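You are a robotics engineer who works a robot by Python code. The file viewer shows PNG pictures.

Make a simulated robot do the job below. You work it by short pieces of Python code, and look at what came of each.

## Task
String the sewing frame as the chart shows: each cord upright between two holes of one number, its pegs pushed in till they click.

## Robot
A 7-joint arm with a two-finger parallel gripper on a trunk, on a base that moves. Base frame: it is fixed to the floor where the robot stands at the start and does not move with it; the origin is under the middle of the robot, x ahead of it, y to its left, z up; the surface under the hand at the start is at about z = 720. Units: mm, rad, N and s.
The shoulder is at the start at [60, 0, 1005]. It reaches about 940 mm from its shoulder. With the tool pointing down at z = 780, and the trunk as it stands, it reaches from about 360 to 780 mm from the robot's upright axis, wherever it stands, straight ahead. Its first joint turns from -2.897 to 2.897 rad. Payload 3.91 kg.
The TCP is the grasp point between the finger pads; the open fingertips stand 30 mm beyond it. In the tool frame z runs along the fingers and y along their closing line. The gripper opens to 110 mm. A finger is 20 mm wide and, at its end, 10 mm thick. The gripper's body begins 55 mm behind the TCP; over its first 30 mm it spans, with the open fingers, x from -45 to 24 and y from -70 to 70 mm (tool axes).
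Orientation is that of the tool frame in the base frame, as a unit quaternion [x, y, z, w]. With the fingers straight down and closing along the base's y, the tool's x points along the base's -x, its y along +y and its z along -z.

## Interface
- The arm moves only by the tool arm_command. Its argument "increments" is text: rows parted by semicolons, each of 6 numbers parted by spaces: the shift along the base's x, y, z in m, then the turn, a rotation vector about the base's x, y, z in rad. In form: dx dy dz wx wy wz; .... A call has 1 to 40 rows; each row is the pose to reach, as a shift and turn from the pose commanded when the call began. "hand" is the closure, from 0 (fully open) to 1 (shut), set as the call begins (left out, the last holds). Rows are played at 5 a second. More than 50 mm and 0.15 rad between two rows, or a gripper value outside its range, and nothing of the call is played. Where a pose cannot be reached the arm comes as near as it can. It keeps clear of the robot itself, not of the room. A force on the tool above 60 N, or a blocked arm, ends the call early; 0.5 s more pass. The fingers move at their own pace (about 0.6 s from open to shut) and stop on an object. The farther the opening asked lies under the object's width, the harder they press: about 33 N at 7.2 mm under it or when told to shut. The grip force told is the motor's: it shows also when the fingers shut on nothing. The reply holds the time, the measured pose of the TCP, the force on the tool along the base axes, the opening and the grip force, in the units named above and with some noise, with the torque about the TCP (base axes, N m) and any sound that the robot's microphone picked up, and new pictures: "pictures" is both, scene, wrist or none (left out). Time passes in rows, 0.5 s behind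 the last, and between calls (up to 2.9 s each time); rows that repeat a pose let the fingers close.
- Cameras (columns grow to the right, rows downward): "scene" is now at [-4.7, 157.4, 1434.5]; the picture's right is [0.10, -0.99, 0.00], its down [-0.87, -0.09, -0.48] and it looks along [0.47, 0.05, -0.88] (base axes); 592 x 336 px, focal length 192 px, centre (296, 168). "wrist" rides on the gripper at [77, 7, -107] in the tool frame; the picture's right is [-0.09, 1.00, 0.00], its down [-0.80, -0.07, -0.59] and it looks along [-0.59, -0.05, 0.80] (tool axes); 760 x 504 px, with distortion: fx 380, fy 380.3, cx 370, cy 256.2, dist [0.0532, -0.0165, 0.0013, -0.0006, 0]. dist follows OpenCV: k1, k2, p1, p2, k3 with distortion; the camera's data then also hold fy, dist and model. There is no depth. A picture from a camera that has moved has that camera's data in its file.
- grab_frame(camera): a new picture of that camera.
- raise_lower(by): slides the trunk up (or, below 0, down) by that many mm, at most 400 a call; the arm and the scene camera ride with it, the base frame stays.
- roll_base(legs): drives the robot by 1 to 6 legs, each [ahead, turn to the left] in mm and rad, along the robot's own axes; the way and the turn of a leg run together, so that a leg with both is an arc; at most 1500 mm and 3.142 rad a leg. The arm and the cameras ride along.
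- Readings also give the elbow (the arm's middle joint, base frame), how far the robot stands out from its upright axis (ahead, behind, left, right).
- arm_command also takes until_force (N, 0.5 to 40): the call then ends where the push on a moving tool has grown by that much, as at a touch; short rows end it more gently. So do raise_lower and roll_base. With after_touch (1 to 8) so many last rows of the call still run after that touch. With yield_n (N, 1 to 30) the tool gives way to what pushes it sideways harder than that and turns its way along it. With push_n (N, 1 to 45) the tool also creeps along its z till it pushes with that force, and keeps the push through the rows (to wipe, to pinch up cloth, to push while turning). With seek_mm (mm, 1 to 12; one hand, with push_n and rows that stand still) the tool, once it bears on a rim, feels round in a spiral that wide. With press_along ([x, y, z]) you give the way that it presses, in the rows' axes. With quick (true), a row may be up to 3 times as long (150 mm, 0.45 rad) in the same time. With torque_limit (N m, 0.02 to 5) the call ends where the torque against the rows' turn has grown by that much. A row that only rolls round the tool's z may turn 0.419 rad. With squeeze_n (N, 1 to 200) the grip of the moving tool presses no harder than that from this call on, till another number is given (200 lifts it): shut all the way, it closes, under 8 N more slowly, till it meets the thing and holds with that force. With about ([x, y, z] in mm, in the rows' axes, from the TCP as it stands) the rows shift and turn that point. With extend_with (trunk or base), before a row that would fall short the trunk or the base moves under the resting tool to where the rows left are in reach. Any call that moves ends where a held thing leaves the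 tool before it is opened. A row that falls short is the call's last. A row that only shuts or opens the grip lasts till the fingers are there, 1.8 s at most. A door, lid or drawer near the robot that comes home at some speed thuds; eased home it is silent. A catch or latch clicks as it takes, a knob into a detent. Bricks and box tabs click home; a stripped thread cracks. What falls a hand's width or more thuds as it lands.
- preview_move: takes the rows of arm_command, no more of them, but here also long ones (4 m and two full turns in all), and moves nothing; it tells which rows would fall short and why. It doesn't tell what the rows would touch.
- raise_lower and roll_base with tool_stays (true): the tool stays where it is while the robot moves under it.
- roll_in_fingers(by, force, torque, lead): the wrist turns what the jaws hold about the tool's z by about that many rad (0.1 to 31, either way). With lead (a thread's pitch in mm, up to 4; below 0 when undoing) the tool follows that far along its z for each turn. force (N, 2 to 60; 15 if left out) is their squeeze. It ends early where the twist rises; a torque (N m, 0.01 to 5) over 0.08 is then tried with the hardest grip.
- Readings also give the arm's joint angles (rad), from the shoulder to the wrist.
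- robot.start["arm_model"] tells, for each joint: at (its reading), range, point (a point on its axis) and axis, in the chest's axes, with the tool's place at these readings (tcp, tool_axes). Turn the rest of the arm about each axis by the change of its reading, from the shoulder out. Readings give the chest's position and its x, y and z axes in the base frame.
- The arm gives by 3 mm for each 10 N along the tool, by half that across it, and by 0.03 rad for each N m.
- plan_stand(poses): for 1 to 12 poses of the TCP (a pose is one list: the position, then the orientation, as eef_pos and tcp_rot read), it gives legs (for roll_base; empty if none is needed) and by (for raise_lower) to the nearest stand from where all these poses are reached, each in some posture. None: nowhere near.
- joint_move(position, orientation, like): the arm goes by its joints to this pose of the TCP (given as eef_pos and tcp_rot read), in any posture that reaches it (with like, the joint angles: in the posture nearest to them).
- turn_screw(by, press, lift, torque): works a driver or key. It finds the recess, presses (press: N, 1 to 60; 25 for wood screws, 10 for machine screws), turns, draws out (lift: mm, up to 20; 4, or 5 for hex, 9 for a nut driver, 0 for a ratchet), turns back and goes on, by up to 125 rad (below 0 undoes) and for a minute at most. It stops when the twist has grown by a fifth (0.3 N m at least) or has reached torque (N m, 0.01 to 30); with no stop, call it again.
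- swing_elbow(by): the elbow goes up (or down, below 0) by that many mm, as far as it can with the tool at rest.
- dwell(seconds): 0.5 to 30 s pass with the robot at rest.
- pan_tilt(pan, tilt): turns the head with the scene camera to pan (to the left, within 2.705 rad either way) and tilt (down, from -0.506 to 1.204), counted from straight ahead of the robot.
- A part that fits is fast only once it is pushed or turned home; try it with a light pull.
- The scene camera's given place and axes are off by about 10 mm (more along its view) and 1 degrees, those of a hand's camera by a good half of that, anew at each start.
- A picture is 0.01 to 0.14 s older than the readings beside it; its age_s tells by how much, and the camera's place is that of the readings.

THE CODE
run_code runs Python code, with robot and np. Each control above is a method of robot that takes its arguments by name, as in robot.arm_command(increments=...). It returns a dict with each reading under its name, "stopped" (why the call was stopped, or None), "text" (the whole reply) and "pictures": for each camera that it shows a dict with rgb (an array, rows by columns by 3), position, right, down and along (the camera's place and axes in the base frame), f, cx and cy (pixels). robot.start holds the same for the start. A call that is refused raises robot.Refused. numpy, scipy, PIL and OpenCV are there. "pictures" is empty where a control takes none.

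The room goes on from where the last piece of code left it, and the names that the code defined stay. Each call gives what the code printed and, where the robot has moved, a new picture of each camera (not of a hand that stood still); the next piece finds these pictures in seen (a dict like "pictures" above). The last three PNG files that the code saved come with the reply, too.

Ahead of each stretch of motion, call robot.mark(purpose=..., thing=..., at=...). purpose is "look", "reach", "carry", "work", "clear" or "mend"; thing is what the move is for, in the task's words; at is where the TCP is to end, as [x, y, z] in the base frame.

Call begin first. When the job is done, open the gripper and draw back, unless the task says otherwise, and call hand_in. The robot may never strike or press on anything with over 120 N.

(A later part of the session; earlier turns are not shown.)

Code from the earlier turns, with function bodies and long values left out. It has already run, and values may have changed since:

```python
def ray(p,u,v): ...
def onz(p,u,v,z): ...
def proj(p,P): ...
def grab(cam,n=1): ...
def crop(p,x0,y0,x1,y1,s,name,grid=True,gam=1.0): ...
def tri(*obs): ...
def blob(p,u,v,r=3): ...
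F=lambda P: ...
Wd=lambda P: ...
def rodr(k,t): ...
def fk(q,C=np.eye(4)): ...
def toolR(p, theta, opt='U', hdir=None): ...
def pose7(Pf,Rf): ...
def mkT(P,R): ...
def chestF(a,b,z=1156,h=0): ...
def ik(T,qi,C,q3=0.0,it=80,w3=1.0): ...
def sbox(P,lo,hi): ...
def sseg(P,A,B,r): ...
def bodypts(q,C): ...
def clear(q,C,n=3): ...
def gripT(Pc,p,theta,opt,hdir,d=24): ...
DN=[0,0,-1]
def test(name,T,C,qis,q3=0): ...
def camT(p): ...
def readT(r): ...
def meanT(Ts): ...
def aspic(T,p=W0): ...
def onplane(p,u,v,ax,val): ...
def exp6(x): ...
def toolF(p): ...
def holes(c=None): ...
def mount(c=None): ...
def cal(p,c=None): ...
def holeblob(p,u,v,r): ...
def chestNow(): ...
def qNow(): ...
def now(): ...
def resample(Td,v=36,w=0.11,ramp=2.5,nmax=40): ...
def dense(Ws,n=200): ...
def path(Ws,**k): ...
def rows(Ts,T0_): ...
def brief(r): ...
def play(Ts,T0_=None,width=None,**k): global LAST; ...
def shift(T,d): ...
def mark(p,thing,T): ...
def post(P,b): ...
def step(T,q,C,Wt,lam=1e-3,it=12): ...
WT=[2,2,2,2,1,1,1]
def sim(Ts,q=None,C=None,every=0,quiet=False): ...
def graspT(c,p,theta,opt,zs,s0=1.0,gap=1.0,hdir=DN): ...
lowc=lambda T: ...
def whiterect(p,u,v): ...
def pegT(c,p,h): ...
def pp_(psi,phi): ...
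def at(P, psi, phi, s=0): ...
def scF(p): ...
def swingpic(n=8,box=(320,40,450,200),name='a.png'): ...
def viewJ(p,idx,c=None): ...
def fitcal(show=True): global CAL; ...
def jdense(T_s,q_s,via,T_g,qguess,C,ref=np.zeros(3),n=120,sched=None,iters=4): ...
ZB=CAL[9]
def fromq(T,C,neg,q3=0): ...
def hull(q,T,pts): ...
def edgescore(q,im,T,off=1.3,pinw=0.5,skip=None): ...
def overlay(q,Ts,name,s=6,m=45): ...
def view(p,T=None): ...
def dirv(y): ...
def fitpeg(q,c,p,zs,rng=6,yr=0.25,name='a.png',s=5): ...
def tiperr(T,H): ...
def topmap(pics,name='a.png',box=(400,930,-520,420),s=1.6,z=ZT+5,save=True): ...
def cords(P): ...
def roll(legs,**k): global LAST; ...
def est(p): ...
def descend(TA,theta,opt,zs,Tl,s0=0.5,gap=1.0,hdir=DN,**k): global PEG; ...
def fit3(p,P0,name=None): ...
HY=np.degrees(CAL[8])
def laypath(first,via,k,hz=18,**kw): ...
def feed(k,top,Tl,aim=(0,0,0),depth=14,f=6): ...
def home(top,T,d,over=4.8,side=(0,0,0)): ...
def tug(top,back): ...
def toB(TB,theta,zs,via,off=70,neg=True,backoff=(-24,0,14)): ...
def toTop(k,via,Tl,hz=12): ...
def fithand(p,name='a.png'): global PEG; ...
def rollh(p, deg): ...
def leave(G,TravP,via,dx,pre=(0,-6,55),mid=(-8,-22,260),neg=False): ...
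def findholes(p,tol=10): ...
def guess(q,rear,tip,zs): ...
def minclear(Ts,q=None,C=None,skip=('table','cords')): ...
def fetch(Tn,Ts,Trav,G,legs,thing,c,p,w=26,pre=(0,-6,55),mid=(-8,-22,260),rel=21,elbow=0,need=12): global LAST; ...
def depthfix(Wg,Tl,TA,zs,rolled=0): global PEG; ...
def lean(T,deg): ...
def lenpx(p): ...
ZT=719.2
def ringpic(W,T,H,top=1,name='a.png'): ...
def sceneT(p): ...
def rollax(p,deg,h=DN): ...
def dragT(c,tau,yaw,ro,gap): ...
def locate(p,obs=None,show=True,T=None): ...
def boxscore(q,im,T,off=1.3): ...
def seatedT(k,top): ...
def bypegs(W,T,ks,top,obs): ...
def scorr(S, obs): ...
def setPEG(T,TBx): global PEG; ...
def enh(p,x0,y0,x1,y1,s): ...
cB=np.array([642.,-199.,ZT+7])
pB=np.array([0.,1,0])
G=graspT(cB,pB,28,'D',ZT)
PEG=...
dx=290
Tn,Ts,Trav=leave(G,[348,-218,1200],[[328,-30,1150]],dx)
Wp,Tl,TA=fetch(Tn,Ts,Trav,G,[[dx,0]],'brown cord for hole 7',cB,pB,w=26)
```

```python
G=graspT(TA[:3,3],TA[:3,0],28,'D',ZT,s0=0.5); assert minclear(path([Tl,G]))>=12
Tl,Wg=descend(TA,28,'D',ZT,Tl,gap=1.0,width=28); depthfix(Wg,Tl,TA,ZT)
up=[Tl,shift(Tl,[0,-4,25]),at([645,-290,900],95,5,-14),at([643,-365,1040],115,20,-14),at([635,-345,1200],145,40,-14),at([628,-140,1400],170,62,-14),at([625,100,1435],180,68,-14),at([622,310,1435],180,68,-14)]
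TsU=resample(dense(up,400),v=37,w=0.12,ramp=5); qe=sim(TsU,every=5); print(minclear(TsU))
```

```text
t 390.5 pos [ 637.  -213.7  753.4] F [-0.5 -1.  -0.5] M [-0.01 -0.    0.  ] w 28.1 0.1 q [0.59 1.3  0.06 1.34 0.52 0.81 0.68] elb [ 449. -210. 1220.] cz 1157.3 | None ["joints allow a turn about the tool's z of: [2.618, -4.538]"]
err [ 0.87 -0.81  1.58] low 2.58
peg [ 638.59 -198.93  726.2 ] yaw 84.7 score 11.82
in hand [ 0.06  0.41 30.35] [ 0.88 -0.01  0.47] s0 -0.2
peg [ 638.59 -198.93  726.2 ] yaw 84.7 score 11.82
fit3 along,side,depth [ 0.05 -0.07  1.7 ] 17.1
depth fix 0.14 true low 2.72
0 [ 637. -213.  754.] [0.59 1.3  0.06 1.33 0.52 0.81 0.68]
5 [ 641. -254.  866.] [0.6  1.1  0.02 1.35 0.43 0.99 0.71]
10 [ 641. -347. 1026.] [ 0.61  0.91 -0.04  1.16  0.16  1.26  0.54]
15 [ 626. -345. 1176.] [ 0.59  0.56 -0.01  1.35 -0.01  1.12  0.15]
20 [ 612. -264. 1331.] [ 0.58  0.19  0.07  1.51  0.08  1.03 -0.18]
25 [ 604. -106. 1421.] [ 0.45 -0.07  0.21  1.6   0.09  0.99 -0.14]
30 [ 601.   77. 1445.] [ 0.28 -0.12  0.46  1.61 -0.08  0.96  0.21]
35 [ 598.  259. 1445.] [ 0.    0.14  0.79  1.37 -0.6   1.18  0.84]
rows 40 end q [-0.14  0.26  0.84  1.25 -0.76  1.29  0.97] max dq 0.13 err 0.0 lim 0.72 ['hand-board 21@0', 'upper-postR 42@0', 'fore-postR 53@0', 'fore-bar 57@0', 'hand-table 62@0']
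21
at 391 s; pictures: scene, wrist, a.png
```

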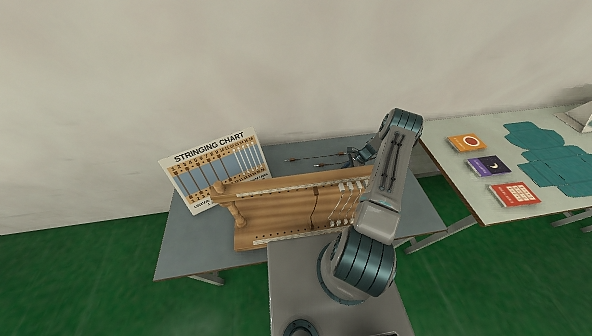

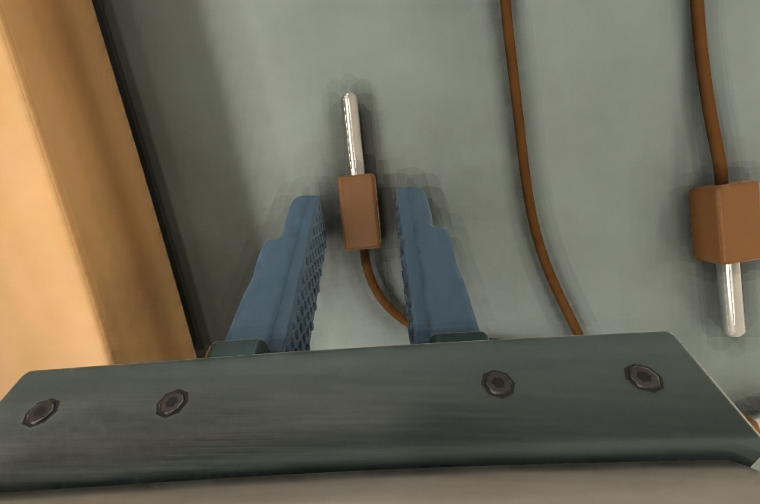

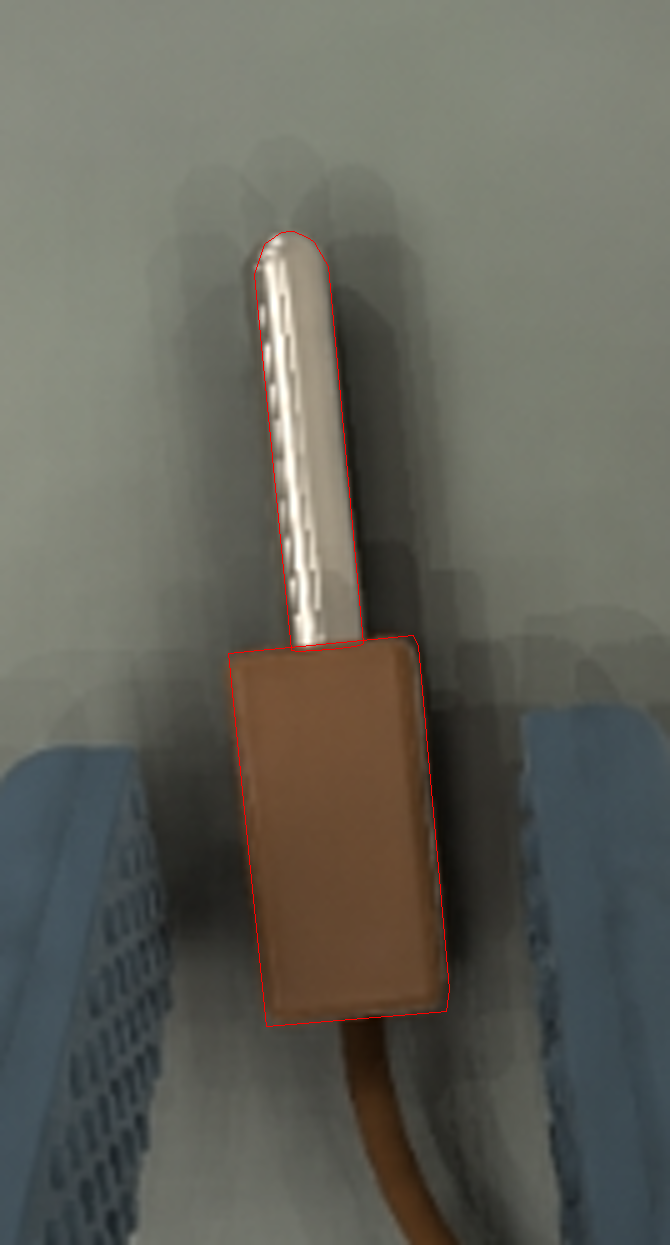

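```python
def simcarry(up,dxb,low,v=42):
    TsU=resample(dense(up,400),v=v,w=0.13,ramp=5); qe=sim(TsU)
    C2=shift(chestNow(),[dxb,0,0]); T2=shift(TsU[-1],[dxb,0,0]); Td=resample(dense([T2]+low,200),v=36,w=0.12,ramp=5); q2=sim(Td,qe,C2)
    return TsU,Td,q2,C2
for phi,aa in ((68,622),(52,640),(45,650)):
    up=[Tl,shift(Tl,[0,-4,25]),at([645,-290,900],95,5,-14),at([643,-365,1040],115,18,-14),at([645,-345,1200],145,phi*.55,-14),at([aa+25,-140,1395],170,phi*.9,-14),at([aa+25,100,1425],180,phi,-14),at([aa,320,1425],180,phi,-14)]
    print(phi,aa); TsU,Td,q2,C2=simcarry(up,-297,[at([335,330,1300],180,phi*.8,-14),at([340,328,1130],180,28,-14)])
```

```text
68 622
rows 36 end q [-0.2   0.27  0.78  1.26 -0.76  1.27  0.99] max dq 0.15 err 0.0 lim 0.7 ['hand-board 21@0', 'upper-postR 42@0', 'fore-postR 53@0', 'fore-bar 57@0', 'hand-table 62@0']
rows 12 end q [-0.17  0.72  0.74  1.32 -0.48  1.29  0.91] max dq 0.07 err 0.0 lim 0.72 ['hand-postL 103@11', 'flange-postL 128@11', 'hand-bar 137@11', 'flange-bar 157@11', 'cam-postL 180@11']
52 640
rows 36 end q [-0.41  0.46  0.55  0.84 -0.55  1.6   0.77] max dq 0.1 err 0.0 lim 0.41 ['hand-board 21@0', 'upper-postR 42@0', 'fore-postR 53@0', 'fore-bar 57@0', 'hand-table 62@0']
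rows 12 end q [-0.29  0.66  0.52  1.32 -0.33  1.25  0.81] max dq 0.09 err 0.0 lim 0.41 ['hand-postL 103@11', 'flange-postL 128@11', 'hand-bar 137@11', 'flange-bar 157@11', 'cam-postL 180@11']
45 650
rows 36 end q [-0.51  0.62  0.45  0.5  -0.49  1.82  0.66] max dq 0.11 err 0.0 lim 0.18 ['hand-board 21@0', 'upper-postR 42@0', 'fore-postR 53@0', 'fore-bar 57@0', 'hand-table 62@0']
rows 12 end q [-0.33  0.65  0.44  1.32 -0.28  1.24  0.78] max dq 0.14 err 0.0 lim 0.19 ['hand-postL 103@11', 'flange-postL 128@11', 'hand-bar 137@11', 'flange-bar 157@11', 'cam-postL 180@11']
at 391 s; pictures: none, as the robot has not moved
```

```python
phi,aa=56,636
up=[Tl,shift(Tl,[0,-4,25]),at([645,-290,900],95,5,-14),at([643,-365,1040],115,18,-14),at([645,-345,1200],145,phi*.55,-14),at([aa+25,-140,1395],170,phi*.9,-14),at([aa+25,100,1425],180,phi,-14),at([aa,320,1425],180,phi,-14)]
TsU=resample(dense(up,400),v=42,w=0.13,ramp=5); sim(TsU); assert minclear(TsU)>=12 and len(TsU)<=36
mark('carry','brown cord to hole 7',at(holes()[6],180,90,14))
play([Tl]*4+TsU,Tl,width=0)
swingpic(8,(300,20,450,330))
S=grab('scene',2); crop(S,150,40,450,260,4,'b.png')
```

```text
rows 36 end q [-0.36  0.4   0.6   0.96 -0.59  1.5   0.81] max dq 0.11 err 0.0 lim 0.51 ['hand-board 21@0', 'upper-postR 42@0', 'fore-postR 53@0', 'fore-bar 57@0', 'hand-table 62@0']
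t 399.0 pos [ 612.9  320.9 1440.1] F [-0.1 -0.4 -1. ] M [-0.    0.04  0.  ] w 12.5 32.8 q [-0.4   0.39  0.52  0.96 -0.56  1.49  0.8 ] elb [ 291.   82. 1496.] cz 1157.1 | None ["joints allow a turn about the tool's z of: [2.269, -4.014]"]
at 404 s; pictures: scene, wrist, a.png, b.png
```

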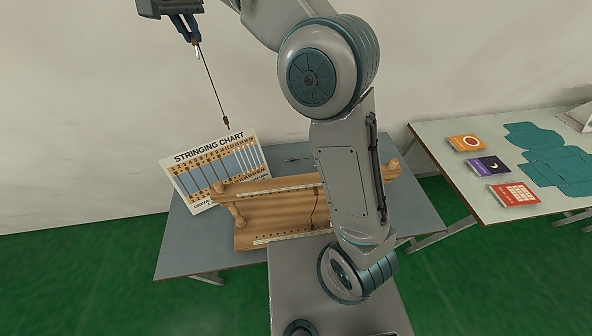

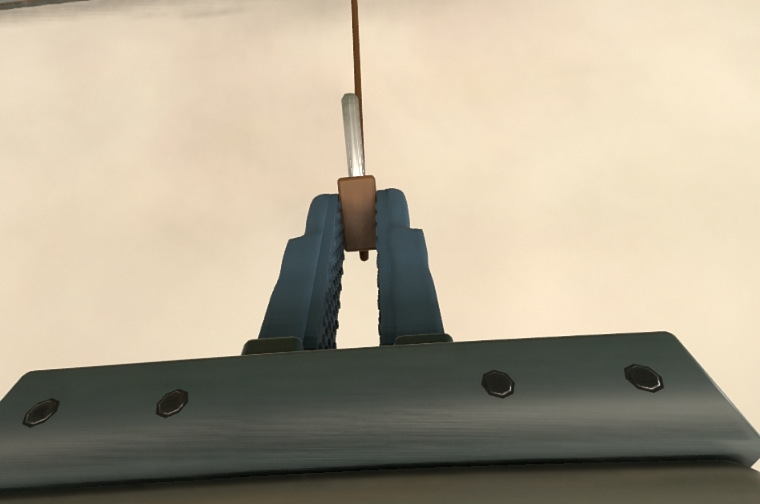

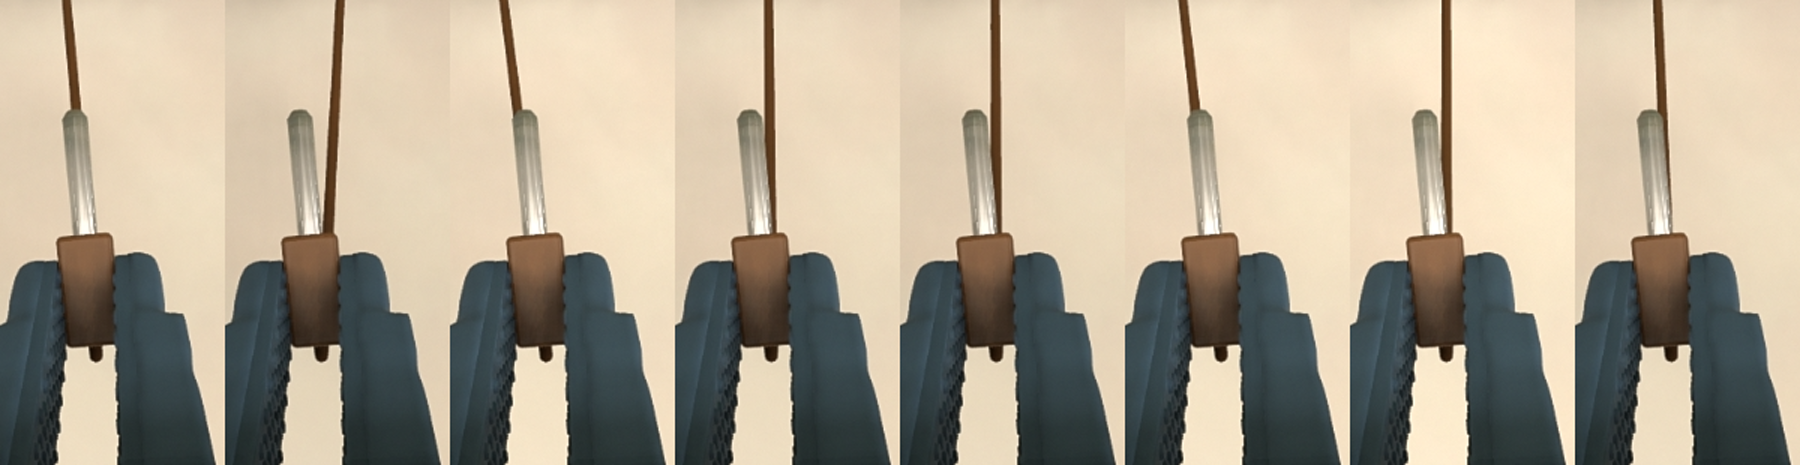

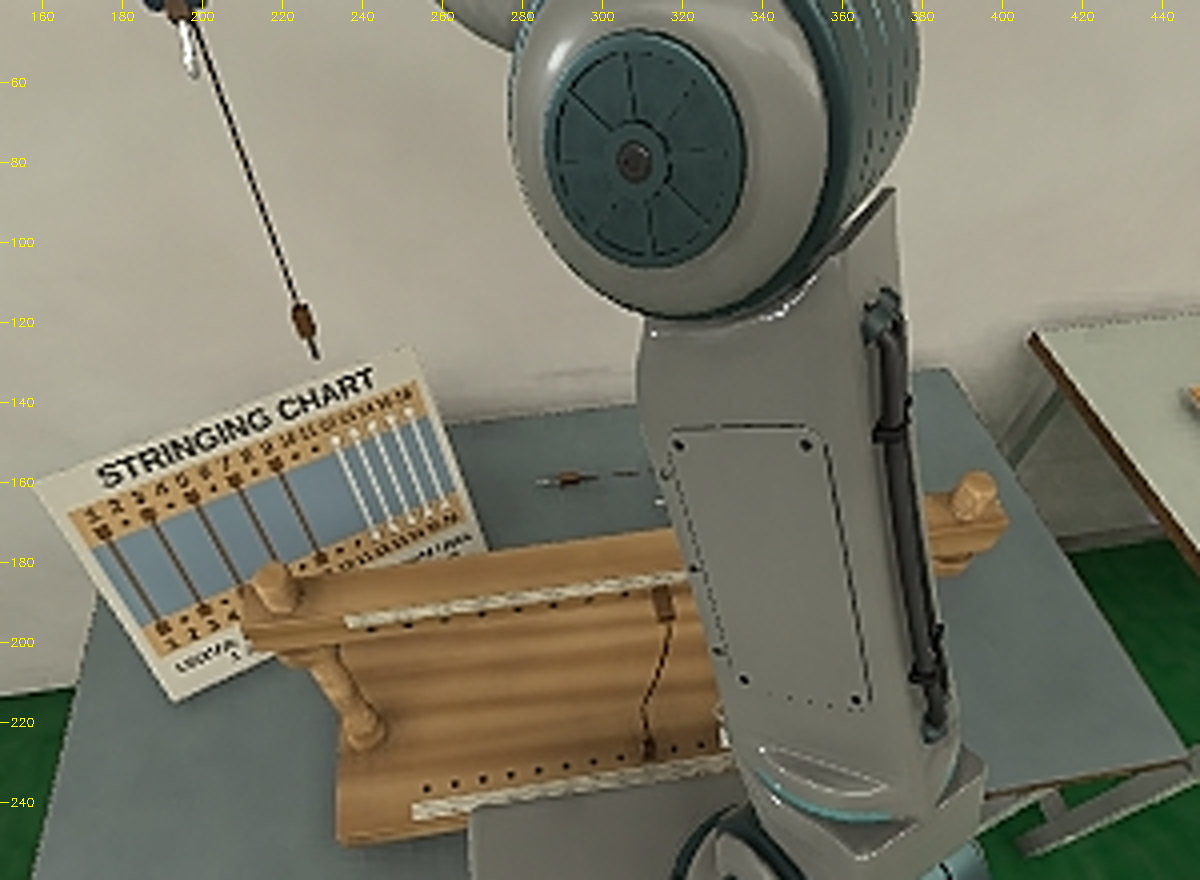

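```python
Tn=now(); Ts=resample(dense([Tn,shift(Tn,[-12,-45,8])],50),v=10,w=0.1,ramp=3); sim(Ts); play(Ts,Tn)
dxb=-223-chestNow()[0,3]; roll([[dxb,0]])
Tn=now(); print((Tn@PEG@np.array([-14,0,0,1]))[:3])
Td=resample(dense([Tn,at([325,300,1300],180,45,-14),at([340,328,1130],180,28,-14)],200),v=34,w=0.12,ramp=5); sim(Td); assert minclear(Td)>=12
play(Td,Tn)
LAST=robot.dwell(seconds=3); brief(LAST)
swingpic(8,(300,20,450,220))
```

```text
rows 8 end q [-0.29  0.27  0.51  1.11 -0.46  1.43  0.73] max dq 0.03 err 0.0 lim 0.52 ['plate-cords 93@0', 'plate-bar 143@0', 'plate-postR 169@0', 'upper-cords 172@0', 'plate-board 177@0']
t 406.5 pos [ 603.1  276.2 1446. ] F [ 0.8 -0.3 -0.7] M [-0.   -0.01  0.04] w 12.5 32.3 q [-0.29  0.27  0.52  1.11 -0.46  1.44  0.73] elb [ 260.   50. 1513.] cz 1157.1 | None ["joints allow a turn about the tool's z of: [2.269, -3.84]"]
t 409.5 pos [ 305.1  278.5 1447.5] F [-0.3  0.   0.4] M [0.02 0.01 0.02] w 12.5 32.8 q [-0.29  0.27  0.52  1.11 -0.46  1.44  0.74] elb [ -38.   53. 1514.] cz 1155.2 | None []
base [-220.62    0.55 1155.2 ] -0.009
[ 327.7   278.58 1431.98]
rows 13 end q [-0.3   0.65  0.5   1.32 -0.31  1.24  0.8 ] max dq 0.07 err 0.0 lim 0.57 ['hand-postL 103@12', 'flange-postL 128@12', 'hand-bar 137@12', 'flange-bar 157@12', 'cam-postL 180@12']
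t 414.2 pos [ 325.4  329.2 1154.3] F [-0.  -0.1 -0.2] M [-0.02  0.03 -0.01] w 12.5 33.4 q [-0.29  0.65  0.52  1.33 -0.32  1.25  0.81] elb [  81.   87. 1441.] cz 1155.1 | None ["joints allow a turn about the tool's z of: [2.443, -4.189]"]
t 417.9 pos [ 325.7  329.  1154.1] F [-0.2  0.3  0. ] M [ 0.    0.   -0.03] w 12.5 33.2 q [-0.29  0.65  0.52  1.33 -0.32  1.25  0.81] elb [  82.   89. 1437.] cz 1155.1 | None ['mean force: [-0.2, 0.01, -0.28]']
at 418 s; pictures: scene, wrist, a.png
```

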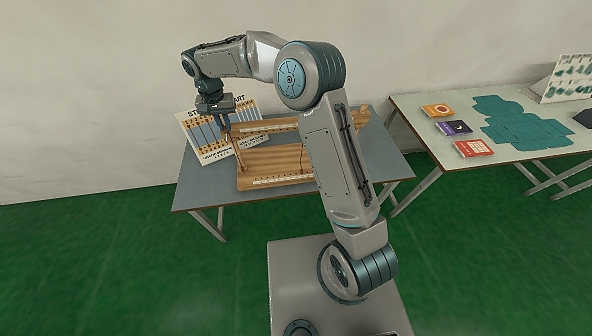

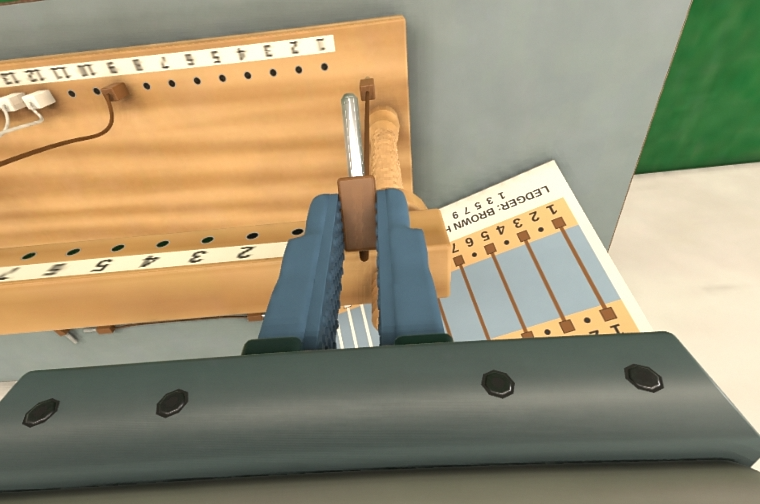

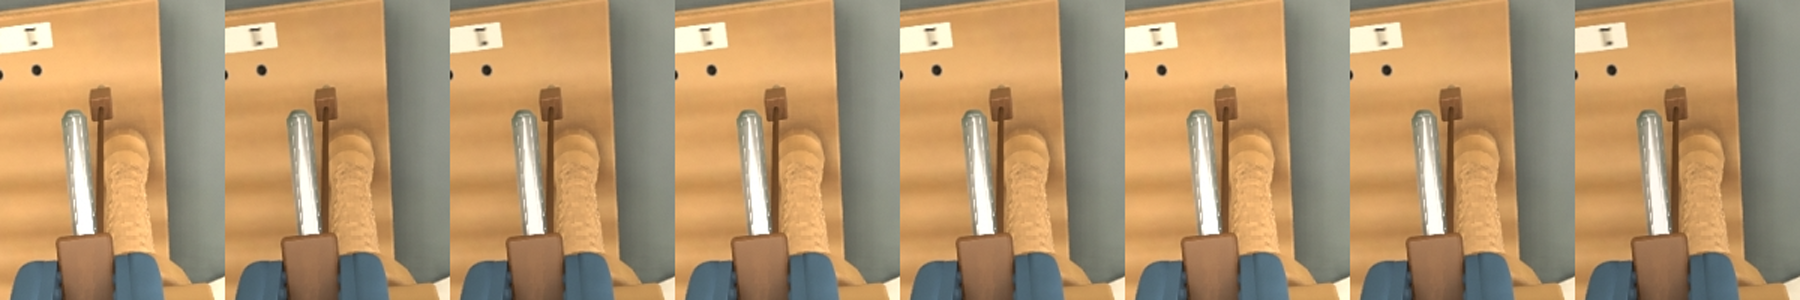

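```python
Tn,Ts=laypath([at([355,308,1100],180,28,-14),at([353,286,1072],180,29,-14),at([340,248,1040],180,36,-14)],[[326,190,980],[333,145,910],[344,117,868]],7,hz=20,v=24)
assert minclear(Ts)>=12
play(Ts,Tn)
Wh=grab('wrist',3); Tl=locate(Wh); H=holes()[6]; fithand(Wh); P3=fit3(Wh,PEG); print(tiperr(Tl,H))
S=grab('scene',4); crop(S,230,150,310,200,12,'b.png')
```

```text
rows 25 end q [-0.2   1.11  0.12  2.29  0.25 -1.36 -0.05] max dq 0.2 err 0.0 lim 0.23 ['hand-cords 34@18', 'hand-postL 38@6', 'hand-bar 42@9', 'flange-bar 71@10', 'flange-cords 74@13']
t 423.1 pos [312.1  97.4 848.2] F [-0.3 -0.3  0. ] M [-0.01 -0.   -0.06] w 12.5 33.2 q [-0.39  1.11 -0.06  2.28  0.28 -1.3   0.14] elb [ 171.  131. 1290.] cz 1155.7 | None ["joints allow a turn about the tool's z of: [4.538, -3.84]"]
holes [8, 10, 11] shift [ 0.38 -0.26 -1.04] [-0.37 -0.01 -0.55] rms px 0.04
in hand along, side [-0.3 -0.6] 15.07
fit3 along,side,depth [ 0.01  0.04 -1.39] 15.2
[ 1.46 -1.43 19.43]
at 423 s; pictures: scene, wrist, a.png, b.png
```

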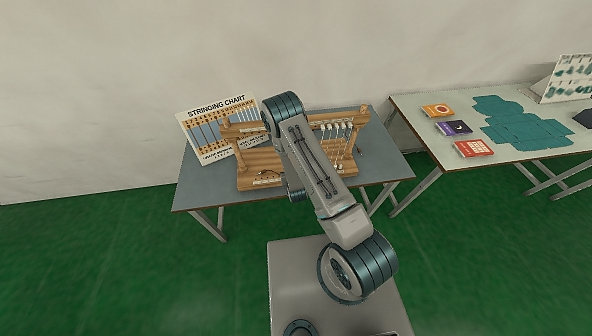

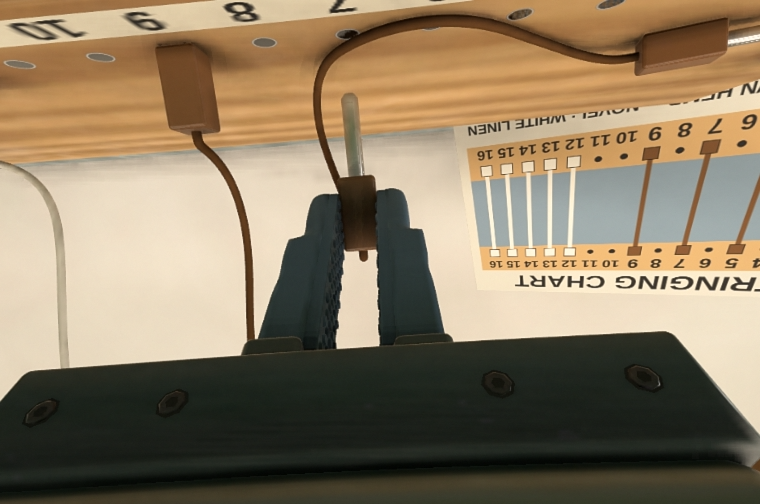

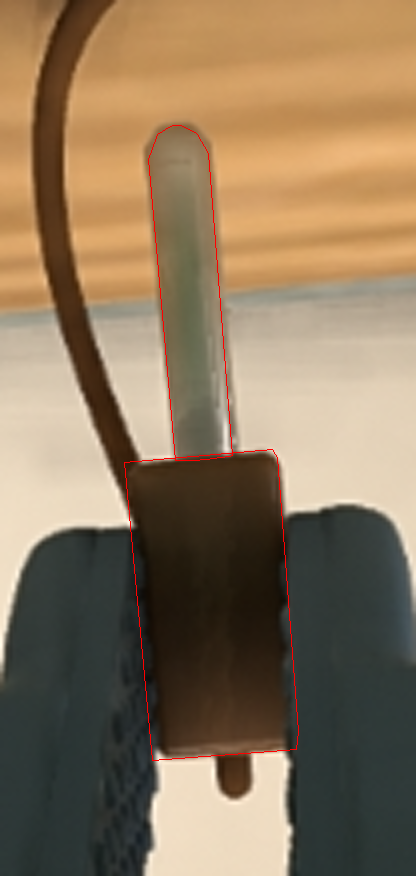

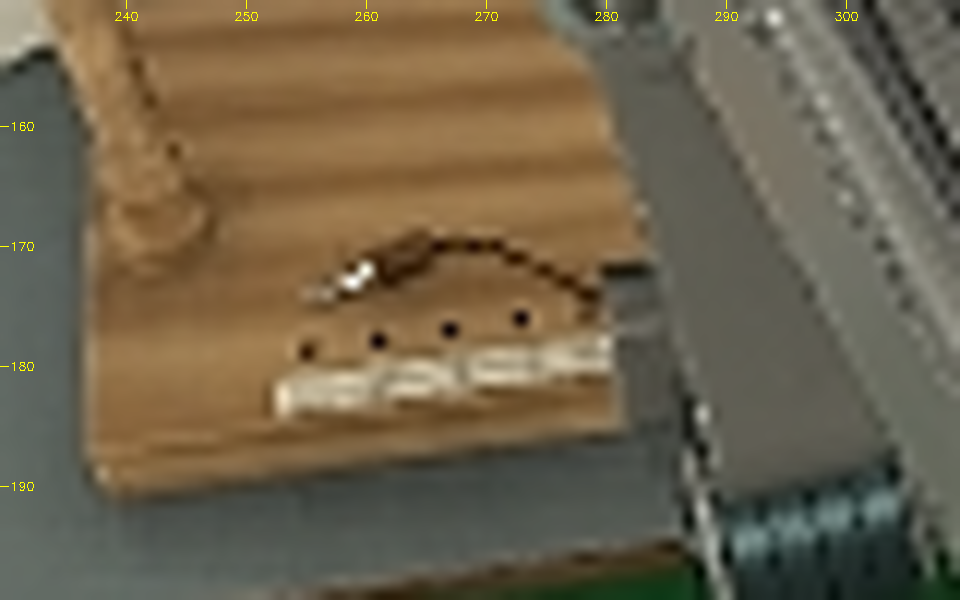

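```python
q=view(Wh,Tl)
for uv in [(319,120),(316,90),(321,68),(333,51),(347,42),(370,31),(400,24),(450,19),(500,28),(560,48),(610,60),(640,56)]:
    print(uv,onz(q,*uv,ZB+1.5).round(1),onz(q,*uv,ZB+6).round(1),onz(q,*uv,ZB+15).round(1))
print(H, q['position'])
crop(Wh,280,0,480,140,6,'a.png')
```

```text
(319, 120) [467.9  67.6 770.7] [445.9  70.6 775.2] [402.   76.7 784.2]
(316, 90) [396.7  77.4 770.7] [380.4  79.7 775.2] [347.8  84.2 784.2]
(321, 68) [365.6  84.8 770.7] [351.8  86.5 775.2] [324.1  89.8 784.2]
(333, 51) [348.4  92.1 770.7] [335.9  93.2 775.2] [311.   95.4 784.2]
(347, 42) [341.4  98.1 770.7] [329.5  98.7 775.2] [305.6  99.9 784.2]
(370, 31) [334.2 106.7 770.7] [322.8 106.7 775.2] [300.1 106.5 784.2]
(400, 24) [331.2 116.9 770.7] [320.1 116.  775.2] [297.8 114.3 784.2]
(450, 19) [331.5 133.7 770.7] [320.3 131.4 775.2] [298.1 127.  784.2]
(500, 28) [343.3 153.8 770.7] [331.3 149.9 775.2] [307.1 142.3 784.2]
(560, 48) [371.6 187.8 770.7] [357.3 181.3 775.2] [328.6 168.3 784.2]
(610, 60) [397.1 223.1 770.7] [380.7 213.8 775.2] [348.  195.2 784.2]
(640, 56) [396.  236.3 770.7] [379.7 226.  775.2] [347.2 205.2 784.2]
[337.99  98.58 769.25] [191.05 105.75 827.37]
at 423 s; pictures: a.png
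```

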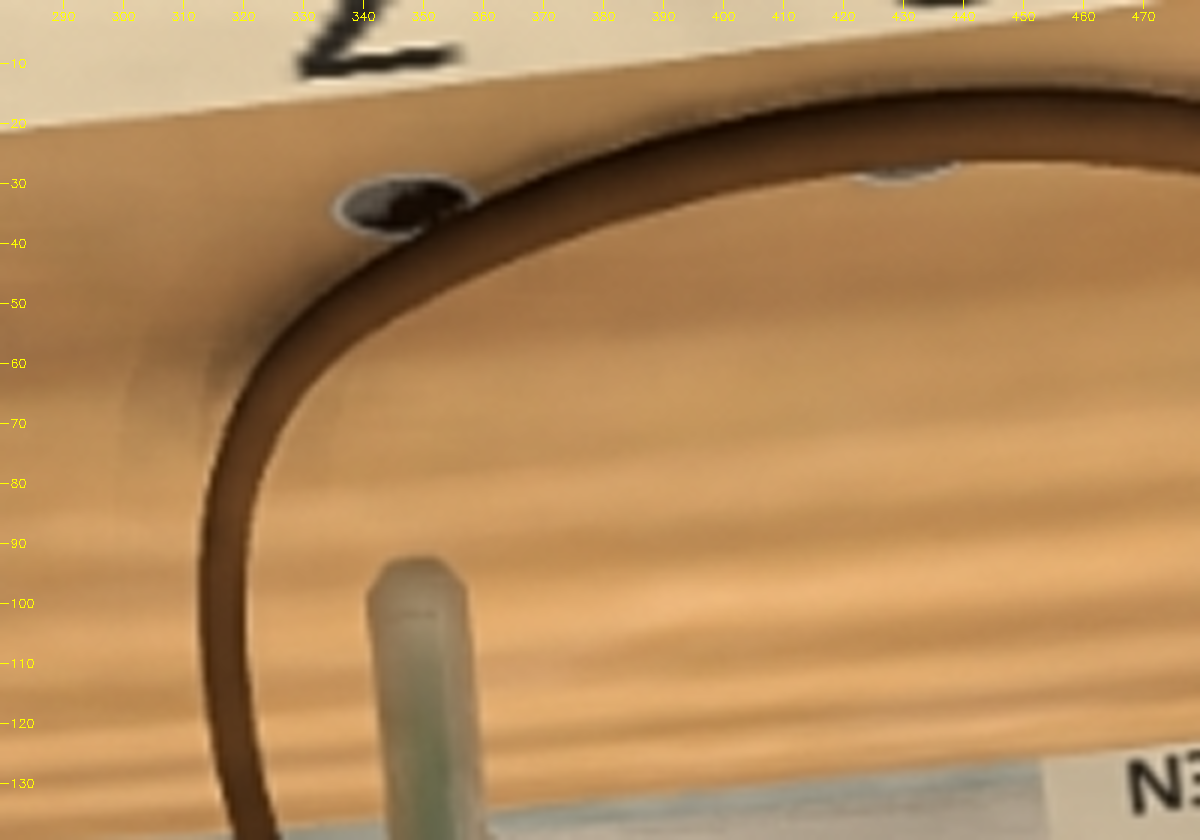

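```python
Hov=at(H+[0,0,17],180+HY,90,43.7)
mark('mend','brown cord lying on low hole 7',Hov)
Ts=resample(dense([Tl,shift(Hov,[4,12,35]),shift(Hov,[14,24,64]),shift(Hov,[28,14,38]),shift(Hov,[24,2,5]),Hov],200),v=17,w=0.1,ramp=3); sim(Ts); assert minclear(Ts,skip=('table',))>=15
play(Ts,Tl)
Wh=grab('wrist',3); Tl=locate(Wh); fithand(Wh); P3=fit3(Wh,PEG); print(tiperr(Tl,H))
```

```text
rows 13 end q [-0.39  1.12 -0.06  2.28  0.28 -1.31  0.14] max dq 0.05 err 0.0 lim 0.24 ['hand-cords 26@8', 'flange-cords 68@8', 'hand-board 88@9', 'hand-bar 101@5', 'cam-board 102@9']
t 426.0 pos [310.7  98.6 845.6] F [ 0.1 -0.3 -0.3] M [0.07 0.03 0.  ] w 12.5 32.7 q [-0.39  1.12 -0.06  2.28  0.28 -1.31  0.14] elb [ 174.  129. 1291.] cz 1155.7 | None ["joints allow a turn about the tool's z of: [4.538, -3.84]"]
holes [4, 5, 7, 8, 10, 11] shift [-0.44 -0.11 -1.45] [-0.02  0.25  0.21] rms px 0.09
in hand along, side [-0. -0.] 15.0
fit3 along,side,depth [ 0.02  0.   -1.37] 15.2
[-0.84 -0.83 17.  ]
at 426 s; pictures: scene, wrist, a.png
```

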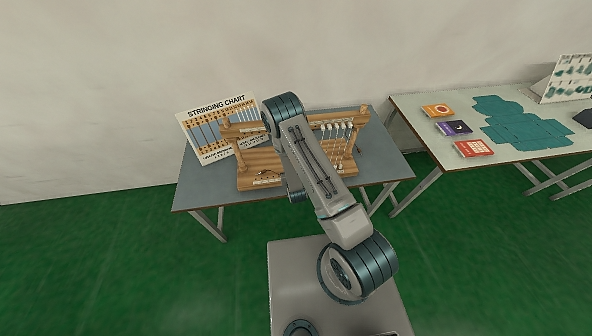

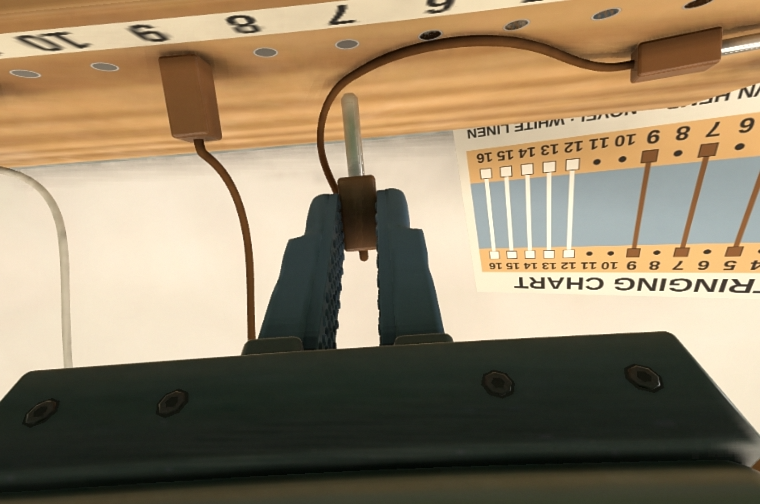

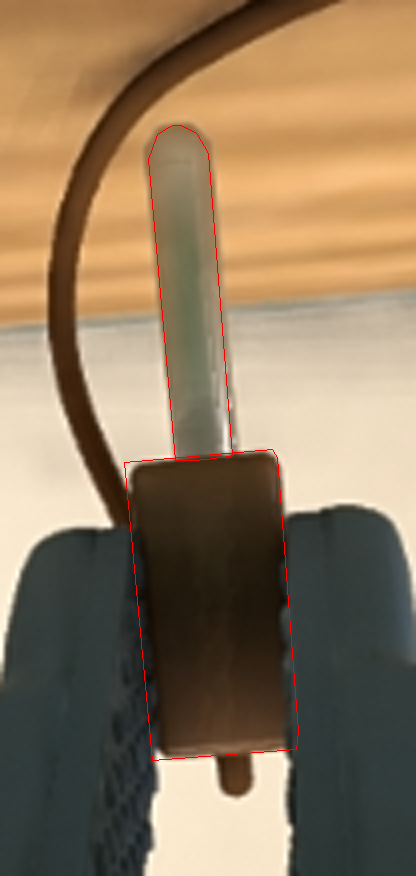

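```python
qB=view(Wh,Tl); print('B rear',onz(qB,632,65,ZB+7),'front',onz(qB,722,46,ZB+7))
mark('work','brown cord peg into low hole 7',at(holes()[6]-[0,0,29.7],180+HY,90,43.7))
ok,T,d=feed(7,0,Tl,aim=(0.3,0.4,0))
if ok:
    home(0,T,d,over=4.0)
    if 'snap' in LAST['text']: tug(0,7.0)
S=grab('scene',6); crop(S,240,160,290,190,16,'a.png')
```

```text
B rear [377.19 223.31 776.17] front [363.4  249.63 776.17]
t 428.1 pos [313.4  98.6 815.1] F [-0.2 -1.3  2.2] M [-0.01 -0.06  0.  ] w 12.5 32.6 q [-0.39  1.21 -0.05  2.22  0.28 -1.34  0.15] elb [ 182.  136. 1256.] cz 1155.7 | None ["joints allow a turn about the tool's z of: [4.538, -3.491]"]
tip [  1.17   0.25 -11.76]
t 429.7 pos [310.2  99.2 796.6] F [-4.1 -1.2 19.2] M [ 0.04 -0.39 -0.01] w 12.5 33.1 q [-0.39  1.27 -0.05  2.18  0.28 -1.38  0.15] elb [ 187.  138. 1235.] cz 1158.4 | None ["joints allow a turn about the tool's z of: [4.538, -3.491]", 'heard: snap']
t 430.4 pos [310.7  99.2 797.1] F [0.8 0.2 0.9] M [ 0.06 -0.25  0.01] w 12.5 32.6 q [-0.39  1.26 -0.06  2.19  0.28 -1.36  0.15] elb [ 187.  134. 1238.] cz 1157.0 | None ["joints allow a turn about the tool's z of: [4.538, -3.491]"]
at 430 s; pictures: scene, wrist, a.png
```

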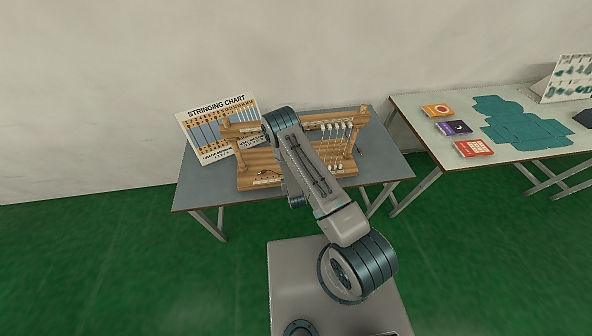

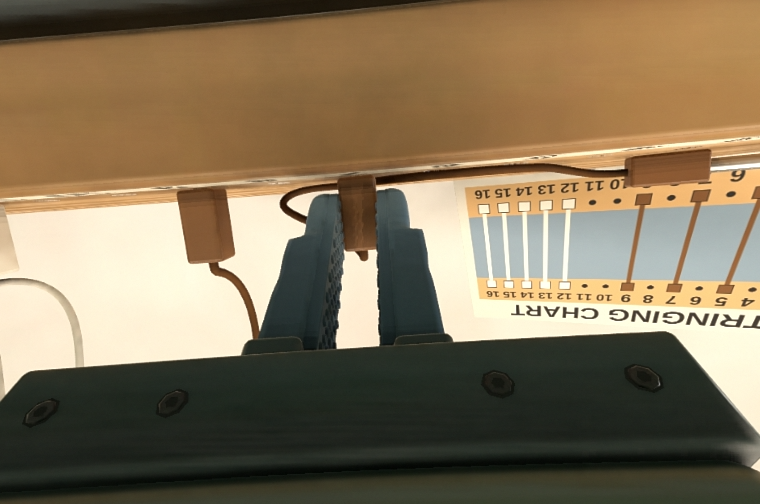

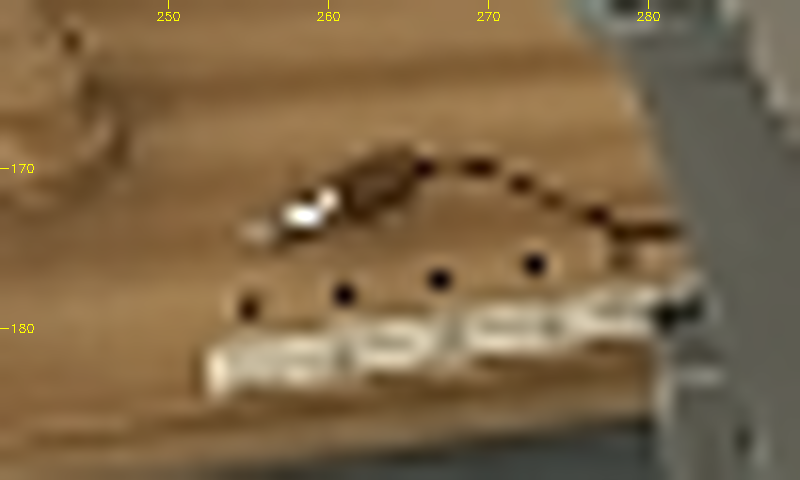

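```python
tug(0,3.5)
S=grab('scene',6); sq,dpx=scorr(S,[(1,(255,178.6)),(2,(261,177.8)),(3,(267,176.9)),(4,(272.8,176))])
c=onz(sq,*(np.array([263,171.3])-dpx),ZB+7); t=onz(sq,*(np.array([255,174.2])-dpx),ZB+7); print(c,t,np.degrees(np.arctan2(*(t-c)[1::-1])))
C=chestNow(); cB=np.array([370.5,236.5,ZB+7])
for psi in (70,78,86,94):
  for th in (15,20,26):
    out=[]
    for rho in (0,6,12):
        p=dirv(np.radians(psi)); h=rollax(p,-rho); 
        if h[0]<0: h=rollax(p,rho)
        G=graspT(cB,p,th,'U',ZB,s0=-0.5,gap=1+22*np.sin(np.radians(rho)),hdir=h); qg=fromq(G,C,True,-0.1)
        if qg is None: qg=fromq(G,C,False,-0.1)
        out.append((rho,clear(qg,C,2)))
    print(psi,th,out)
```

```text
t 431.1 pos [311.5  99.2 798.1] F [ -0.4  -0.7 -12.8] M [0.04 0.1  0.  ] w 12.5 33.0 q [-0.39  1.25 -0.06  2.19  0.28 -1.34  0.14] elb [ 185.  135. 1244.] cz 1156.3 | None ["joints allow a turn about the tool's z of: [4.538, -3.491]"]
[368.7  235.78 776.17] [357.11 276.94 776.17] 105.7120451972528
70 15 [(0, [(-16, 'wrist', 'bar'), (-9, 'fore', 'bar')]), (6, [(3, 'wrist', 'bar'), (10, 'fore', 'bar')]), (12, [(24, 'wrist', 'bar'), (31, 'fore', 'bar')])]
70 20 [(0, [(-8, 'wrist', 'bar'), (-1, 'fore', 'bar')]), (6, [(11, 'wrist', 'bar'), (18, 'fore', 'bar')]), (12, [(31, 'wrist', 'bar'), (38, 'fore', 'bar')])]
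70 26 [(0, [(4, 'wrist', 'bar'), (9, 'fore', 'bar')]), (6, [(21, 'wrist', 'bar'), (28, 'fore', 'bar')]), (12, [(40, 'wrist', 'bar'), (46, 'cam', 'cords')])]
78 15 [(0, [(-23, 'wrist', 'bar'), (-16, 'fore', 'bar')]), (6, [(-4, 'wrist', 'bar'), (3, 'fore', 'bar')]), (12, [(18, 'wrist', 'bar'), (25, 'fore', 'bar')])]
78 20 [(0, [(-16, 'wrist', 'bar'), (-9, 'fore', 'bar')]), (6, [(2, 'wrist', 'bar'), (9, 'fore', 'bar')]), (12, [(23, 'wrist', 'bar'), (30, 'fore', 'bar')])]
78 26 [(0, [(-7, 'wrist', 'bar'), (-4, 'fore', 'bar')]), (6, [(9, 'wrist', 'bar'), (16, 'fore', 'bar')]), (12, [(28, 'wrist', 'bar'), (35, 'fore', 'bar')])]
86 15 [(0, [(-28, 'wrist', 'bar'), (-21, 'fore', 'bar')]), (6, [(-11, 'wrist', 'bar'), (-4, 'fore', 'bar')]), (12, [(11, 'wrist', 'bar'), (18, 'fore', 'bar')])]
86 20 [(0, [(-23, 'wrist', 'bar'), (-19, 'fore', 'bar')]), (6, [(-7, 'wrist', 'bar'), (0, 'fore', 'bar')]), (12, [(13, 'wrist', 'bar'), (20, 'fore', 'bar')])]
86 26 [(0, [(-16, 'fore', 'bar'), (-15, 'wrist', 'bar')]), (6, [(-2, 'wrist', 'bar'), (3, 'fore', 'bar')]), (12, [(17, 'wrist', 'bar'), (23, 'fore', 'bar')])]
94 15 [(0, [(-33, 'wrist', 'bar'), (-28, 'fore', 'bar')]), (6, [(-18, 'wrist', 'bar'), (-11, 'fore', 'bar')]), (12, [(3, 'wrist', 'bar'), (10, 'fore', 'bar')])]
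94 20 [(0, [(-29, 'fore', 'bar'), (-29, 'wrist', 'bar')]), (6, [(-16, 'wrist', 'bar'), (-9, 'fore', 'bar')]), (12, [(3, 'wrist', 'bar'), (10, 'fore', 'bar')])]
94 26 [(0, [(-28, 'fore', 'bar'), (-21, 'wrist', 'bar')]), (6, [(-12, 'wrist', 'bar'), (-10, 'fore', 'bar')]), (12, [(5, 'wrist', 'bar'), (10, 'fore', 'bar')])]
at 431 s; pictures: scene, wrist
```

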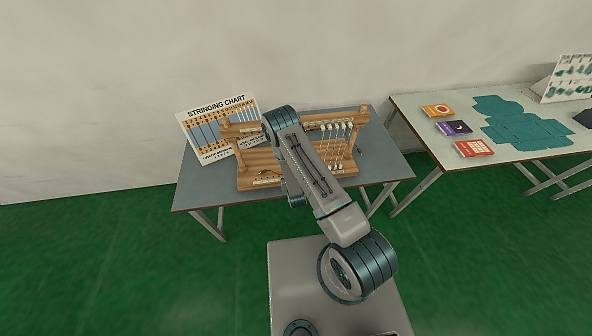

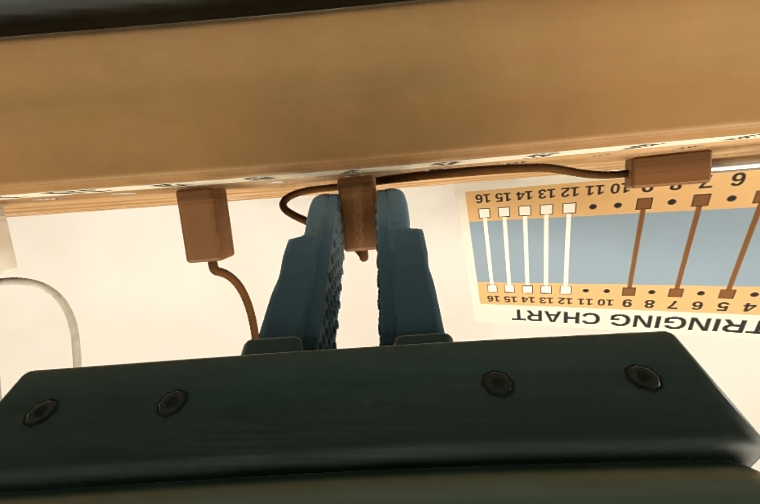

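```python
def rolledG(c,psi,th,rho,zs,w=26,gap=0.7,s0=-0.5,opt='U'):
    p=dirv(np.radians(psi)); h=rollax(p,-rho)
    if h[0]<0: h=rollax(p,rho)
    G=graspT(c,p,th,opt,zs,s0=s0,gap=0,hdir=h)
    # lowest corner of the open fingers
    P=np.array([[x,y,30,1] for x in (-10,10) for y in (-w/2-10,w/2+10)])@G.T
    G=shift(G,[0,0,zs+gap-P[:,2].min()])
    # keep the closing plane's middle on the block's centre
    off=(np.array([c[0],c[1],zs+7.5])-G[:3,3])@G[:3,1]; side=np.cross([0,0,1.],p); G=shift(G,side*off/(side@G[:3,1]))
    return G
def toG(GB,via,pre,neg=True,backoff=(-24,0,14)):
    PB=shift(GB,pre); Tn=now(); C=chestNow(); back=shift(Tn,backoff)
    D1=dense([Tn,back],20); D2=jdense(back,sim(D1[::5],quiet=True),via,PB,fromq(PB,C,neg),C); Ts=resample(D1+D2[1:],w=0.13); q=sim(Ts); sim(path([PB,GB]),q); return Tn,Ts
cB=np.array([369.5,236,ZB+7])
for psi,th,rho in ((90,17,15),(88,20,14)):
    GB=rolledG(cB,psi,th,rho,ZB); print((GB@[0,0,30,1])[:3]-[0,0,ZB])
    for neg in (True,False):
        try: Tn,Ts=toG(GB,[[278,135,850],[300,185,875]],[-14,-10,55],neg); print(neg,minclear(Ts,skip=('table',)))
        except Exception as e: print(neg,e)
```

```text
[368.97 235.5    9.48]
rows 18 end q [-0.43  0.9  -0.11  1.88 -1.62 -0.27  0.43] max dq 0.17 err 0.0 lim 0.21 ['wrist-bar 28@17', 'cam-cords 32@14', 'flange-bar 33@16', 'hand-bar 34@15', 'fore-bar 35@17']
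rows 4 end q [-0.41  1.05 -0.08  1.76 -1.49 -0.25  0.3 ] max dq 0.06 err 0.0 lim 0.7 ['wrist-bar 20@2', 'fore-bar 27@2', 'flange-bar 33@0', 'cam-cords 40@0', 'hand-bar 40@0']
True 28
rows 20 end q [-0.22  0.9   0.15  1.88  1.21  0.1  -2.52] max dq 0.21 err 0.0 lim 0.26 ['wrist-bar 28@19', 'flange-bar 33@19', 'fore-bar 35@19', 'hand-bar 36@18', 'cam-cords 40@18']
rows 4 end q [-0.16  1.07  0.25  1.76  1.23  0.01 -2.61] max dq 0.07 err 0.0 lim 0.4 ['wrist-bar 20@2', 'fore-bar 27@2', 'flange-bar 33@0', 'cam-cords 40@0', 'hand-bar 40@0']
False 28
[368.96 235.52   9.58]
rows 18 end q [-0.41  0.91 -0.12  1.88 -1.57 -0.33  0.4 ] max dq 0.17 err 0.0 lim 0.21 ['wrist-bar 26@17', 'cam-cords 30@14', 'flange-bar 32@16', 'fore-bar 33@17', 'hand-bar 34@15']
rows 4 end q [-0.4   1.05 -0.1   1.76 -1.46 -0.32  0.29] max dq 0.06 err 0.0 lim 0.7 ['wrist-bar 19@1', 'fore-bar 26@1', 'flange-bar 32@0', 'cam-cords 35@0', 'hand-bar 39@0']
True 26
rows 20 end q [-0.13  0.92  0.24  1.88  1.21  0.09 -2.54] max dq 0.21 err 0.0 lim 0.26 ['wrist-bar 26@19', 'flange-bar 32@19', 'fore-bar 33@19', 'cam-cords 34@19', 'hand-bar 35@17']
rows 4 end q [-0.08  1.09  0.33  1.76  1.22  0.   -2.63] max dq 0.07 err 0.0 lim 0.38 ['wrist-bar 19@1', 'fore-bar 26@1', 'flange-bar 32@0', 'cam-cords 35@0', 'hand-bar 39@0']
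False 26
at 431 s; pictures: none, as the robot has not moved
```

```python
GB=rolledG(cB,88,17,14,ZB)
Tn,Ts=toG(GB,[[278,135,850],[300,185,875]],[-14,-10,55],True); assert minclear(Ts,skip=('table',))>=18
mark('reach','free peg of brown cord 7',GB)
play([shift(Tn,[0,0,-1.2])]*3+Ts,Tn,width=21)
Wp=grab('wrist',3); Tl=locate(Wp); q=view(Wp,Tl); print(clear(qNow(),chestNow(),4))
crop(Wp,250,0,500,260,4,'a.png')
```

```text
rows 18 end q [-0.43  0.9  -0.11  1.87 -1.68 -0.27  0.53] max dq 0.17 err 0.0 lim 0.21 ['wrist-bar 27@16', 'flange-bar 32@16', 'cam-cords 34@14', 'hand-bar 34@14', 'fore-bar 34@16']
rows 4 end q [-0.41  1.05 -0.07  1.75 -1.56 -0.24  0.4 ] max dq 0.06 err 0.0 lim 0.71 ['wrist-bar 18@2', 'fore-bar 25@2', 'flange-bar 32@0', 'hand-bar 39@0', 'cam-cords 41@0']
t 435.7 pos [347.7 216.3 864.1] F [-0.3  0.  -0.2] M [ 0.01 -0.02 -0.03] w 20.9 0.0 q [-0.42  0.9  -0.11  1.87 -1.68 -0.28  0.52] elb [ 133.  125. 1365.] cz 1155.6 | None ["joints allow a turn about the tool's z of: [2.443, -4.538]"]
holes [1, 2, 3, 4] shift [ 0.85 -0.88  0.38] [ 0.18 -0.08 -0.51] rms px 0.05
[(27, 'wrist', 'bar'), (31, 'flange', 'bar'), (32, 'hand', 'bar'), (34, 'fore', 'bar')]
at 436 s; pictures: scene, wrist, a.png
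```

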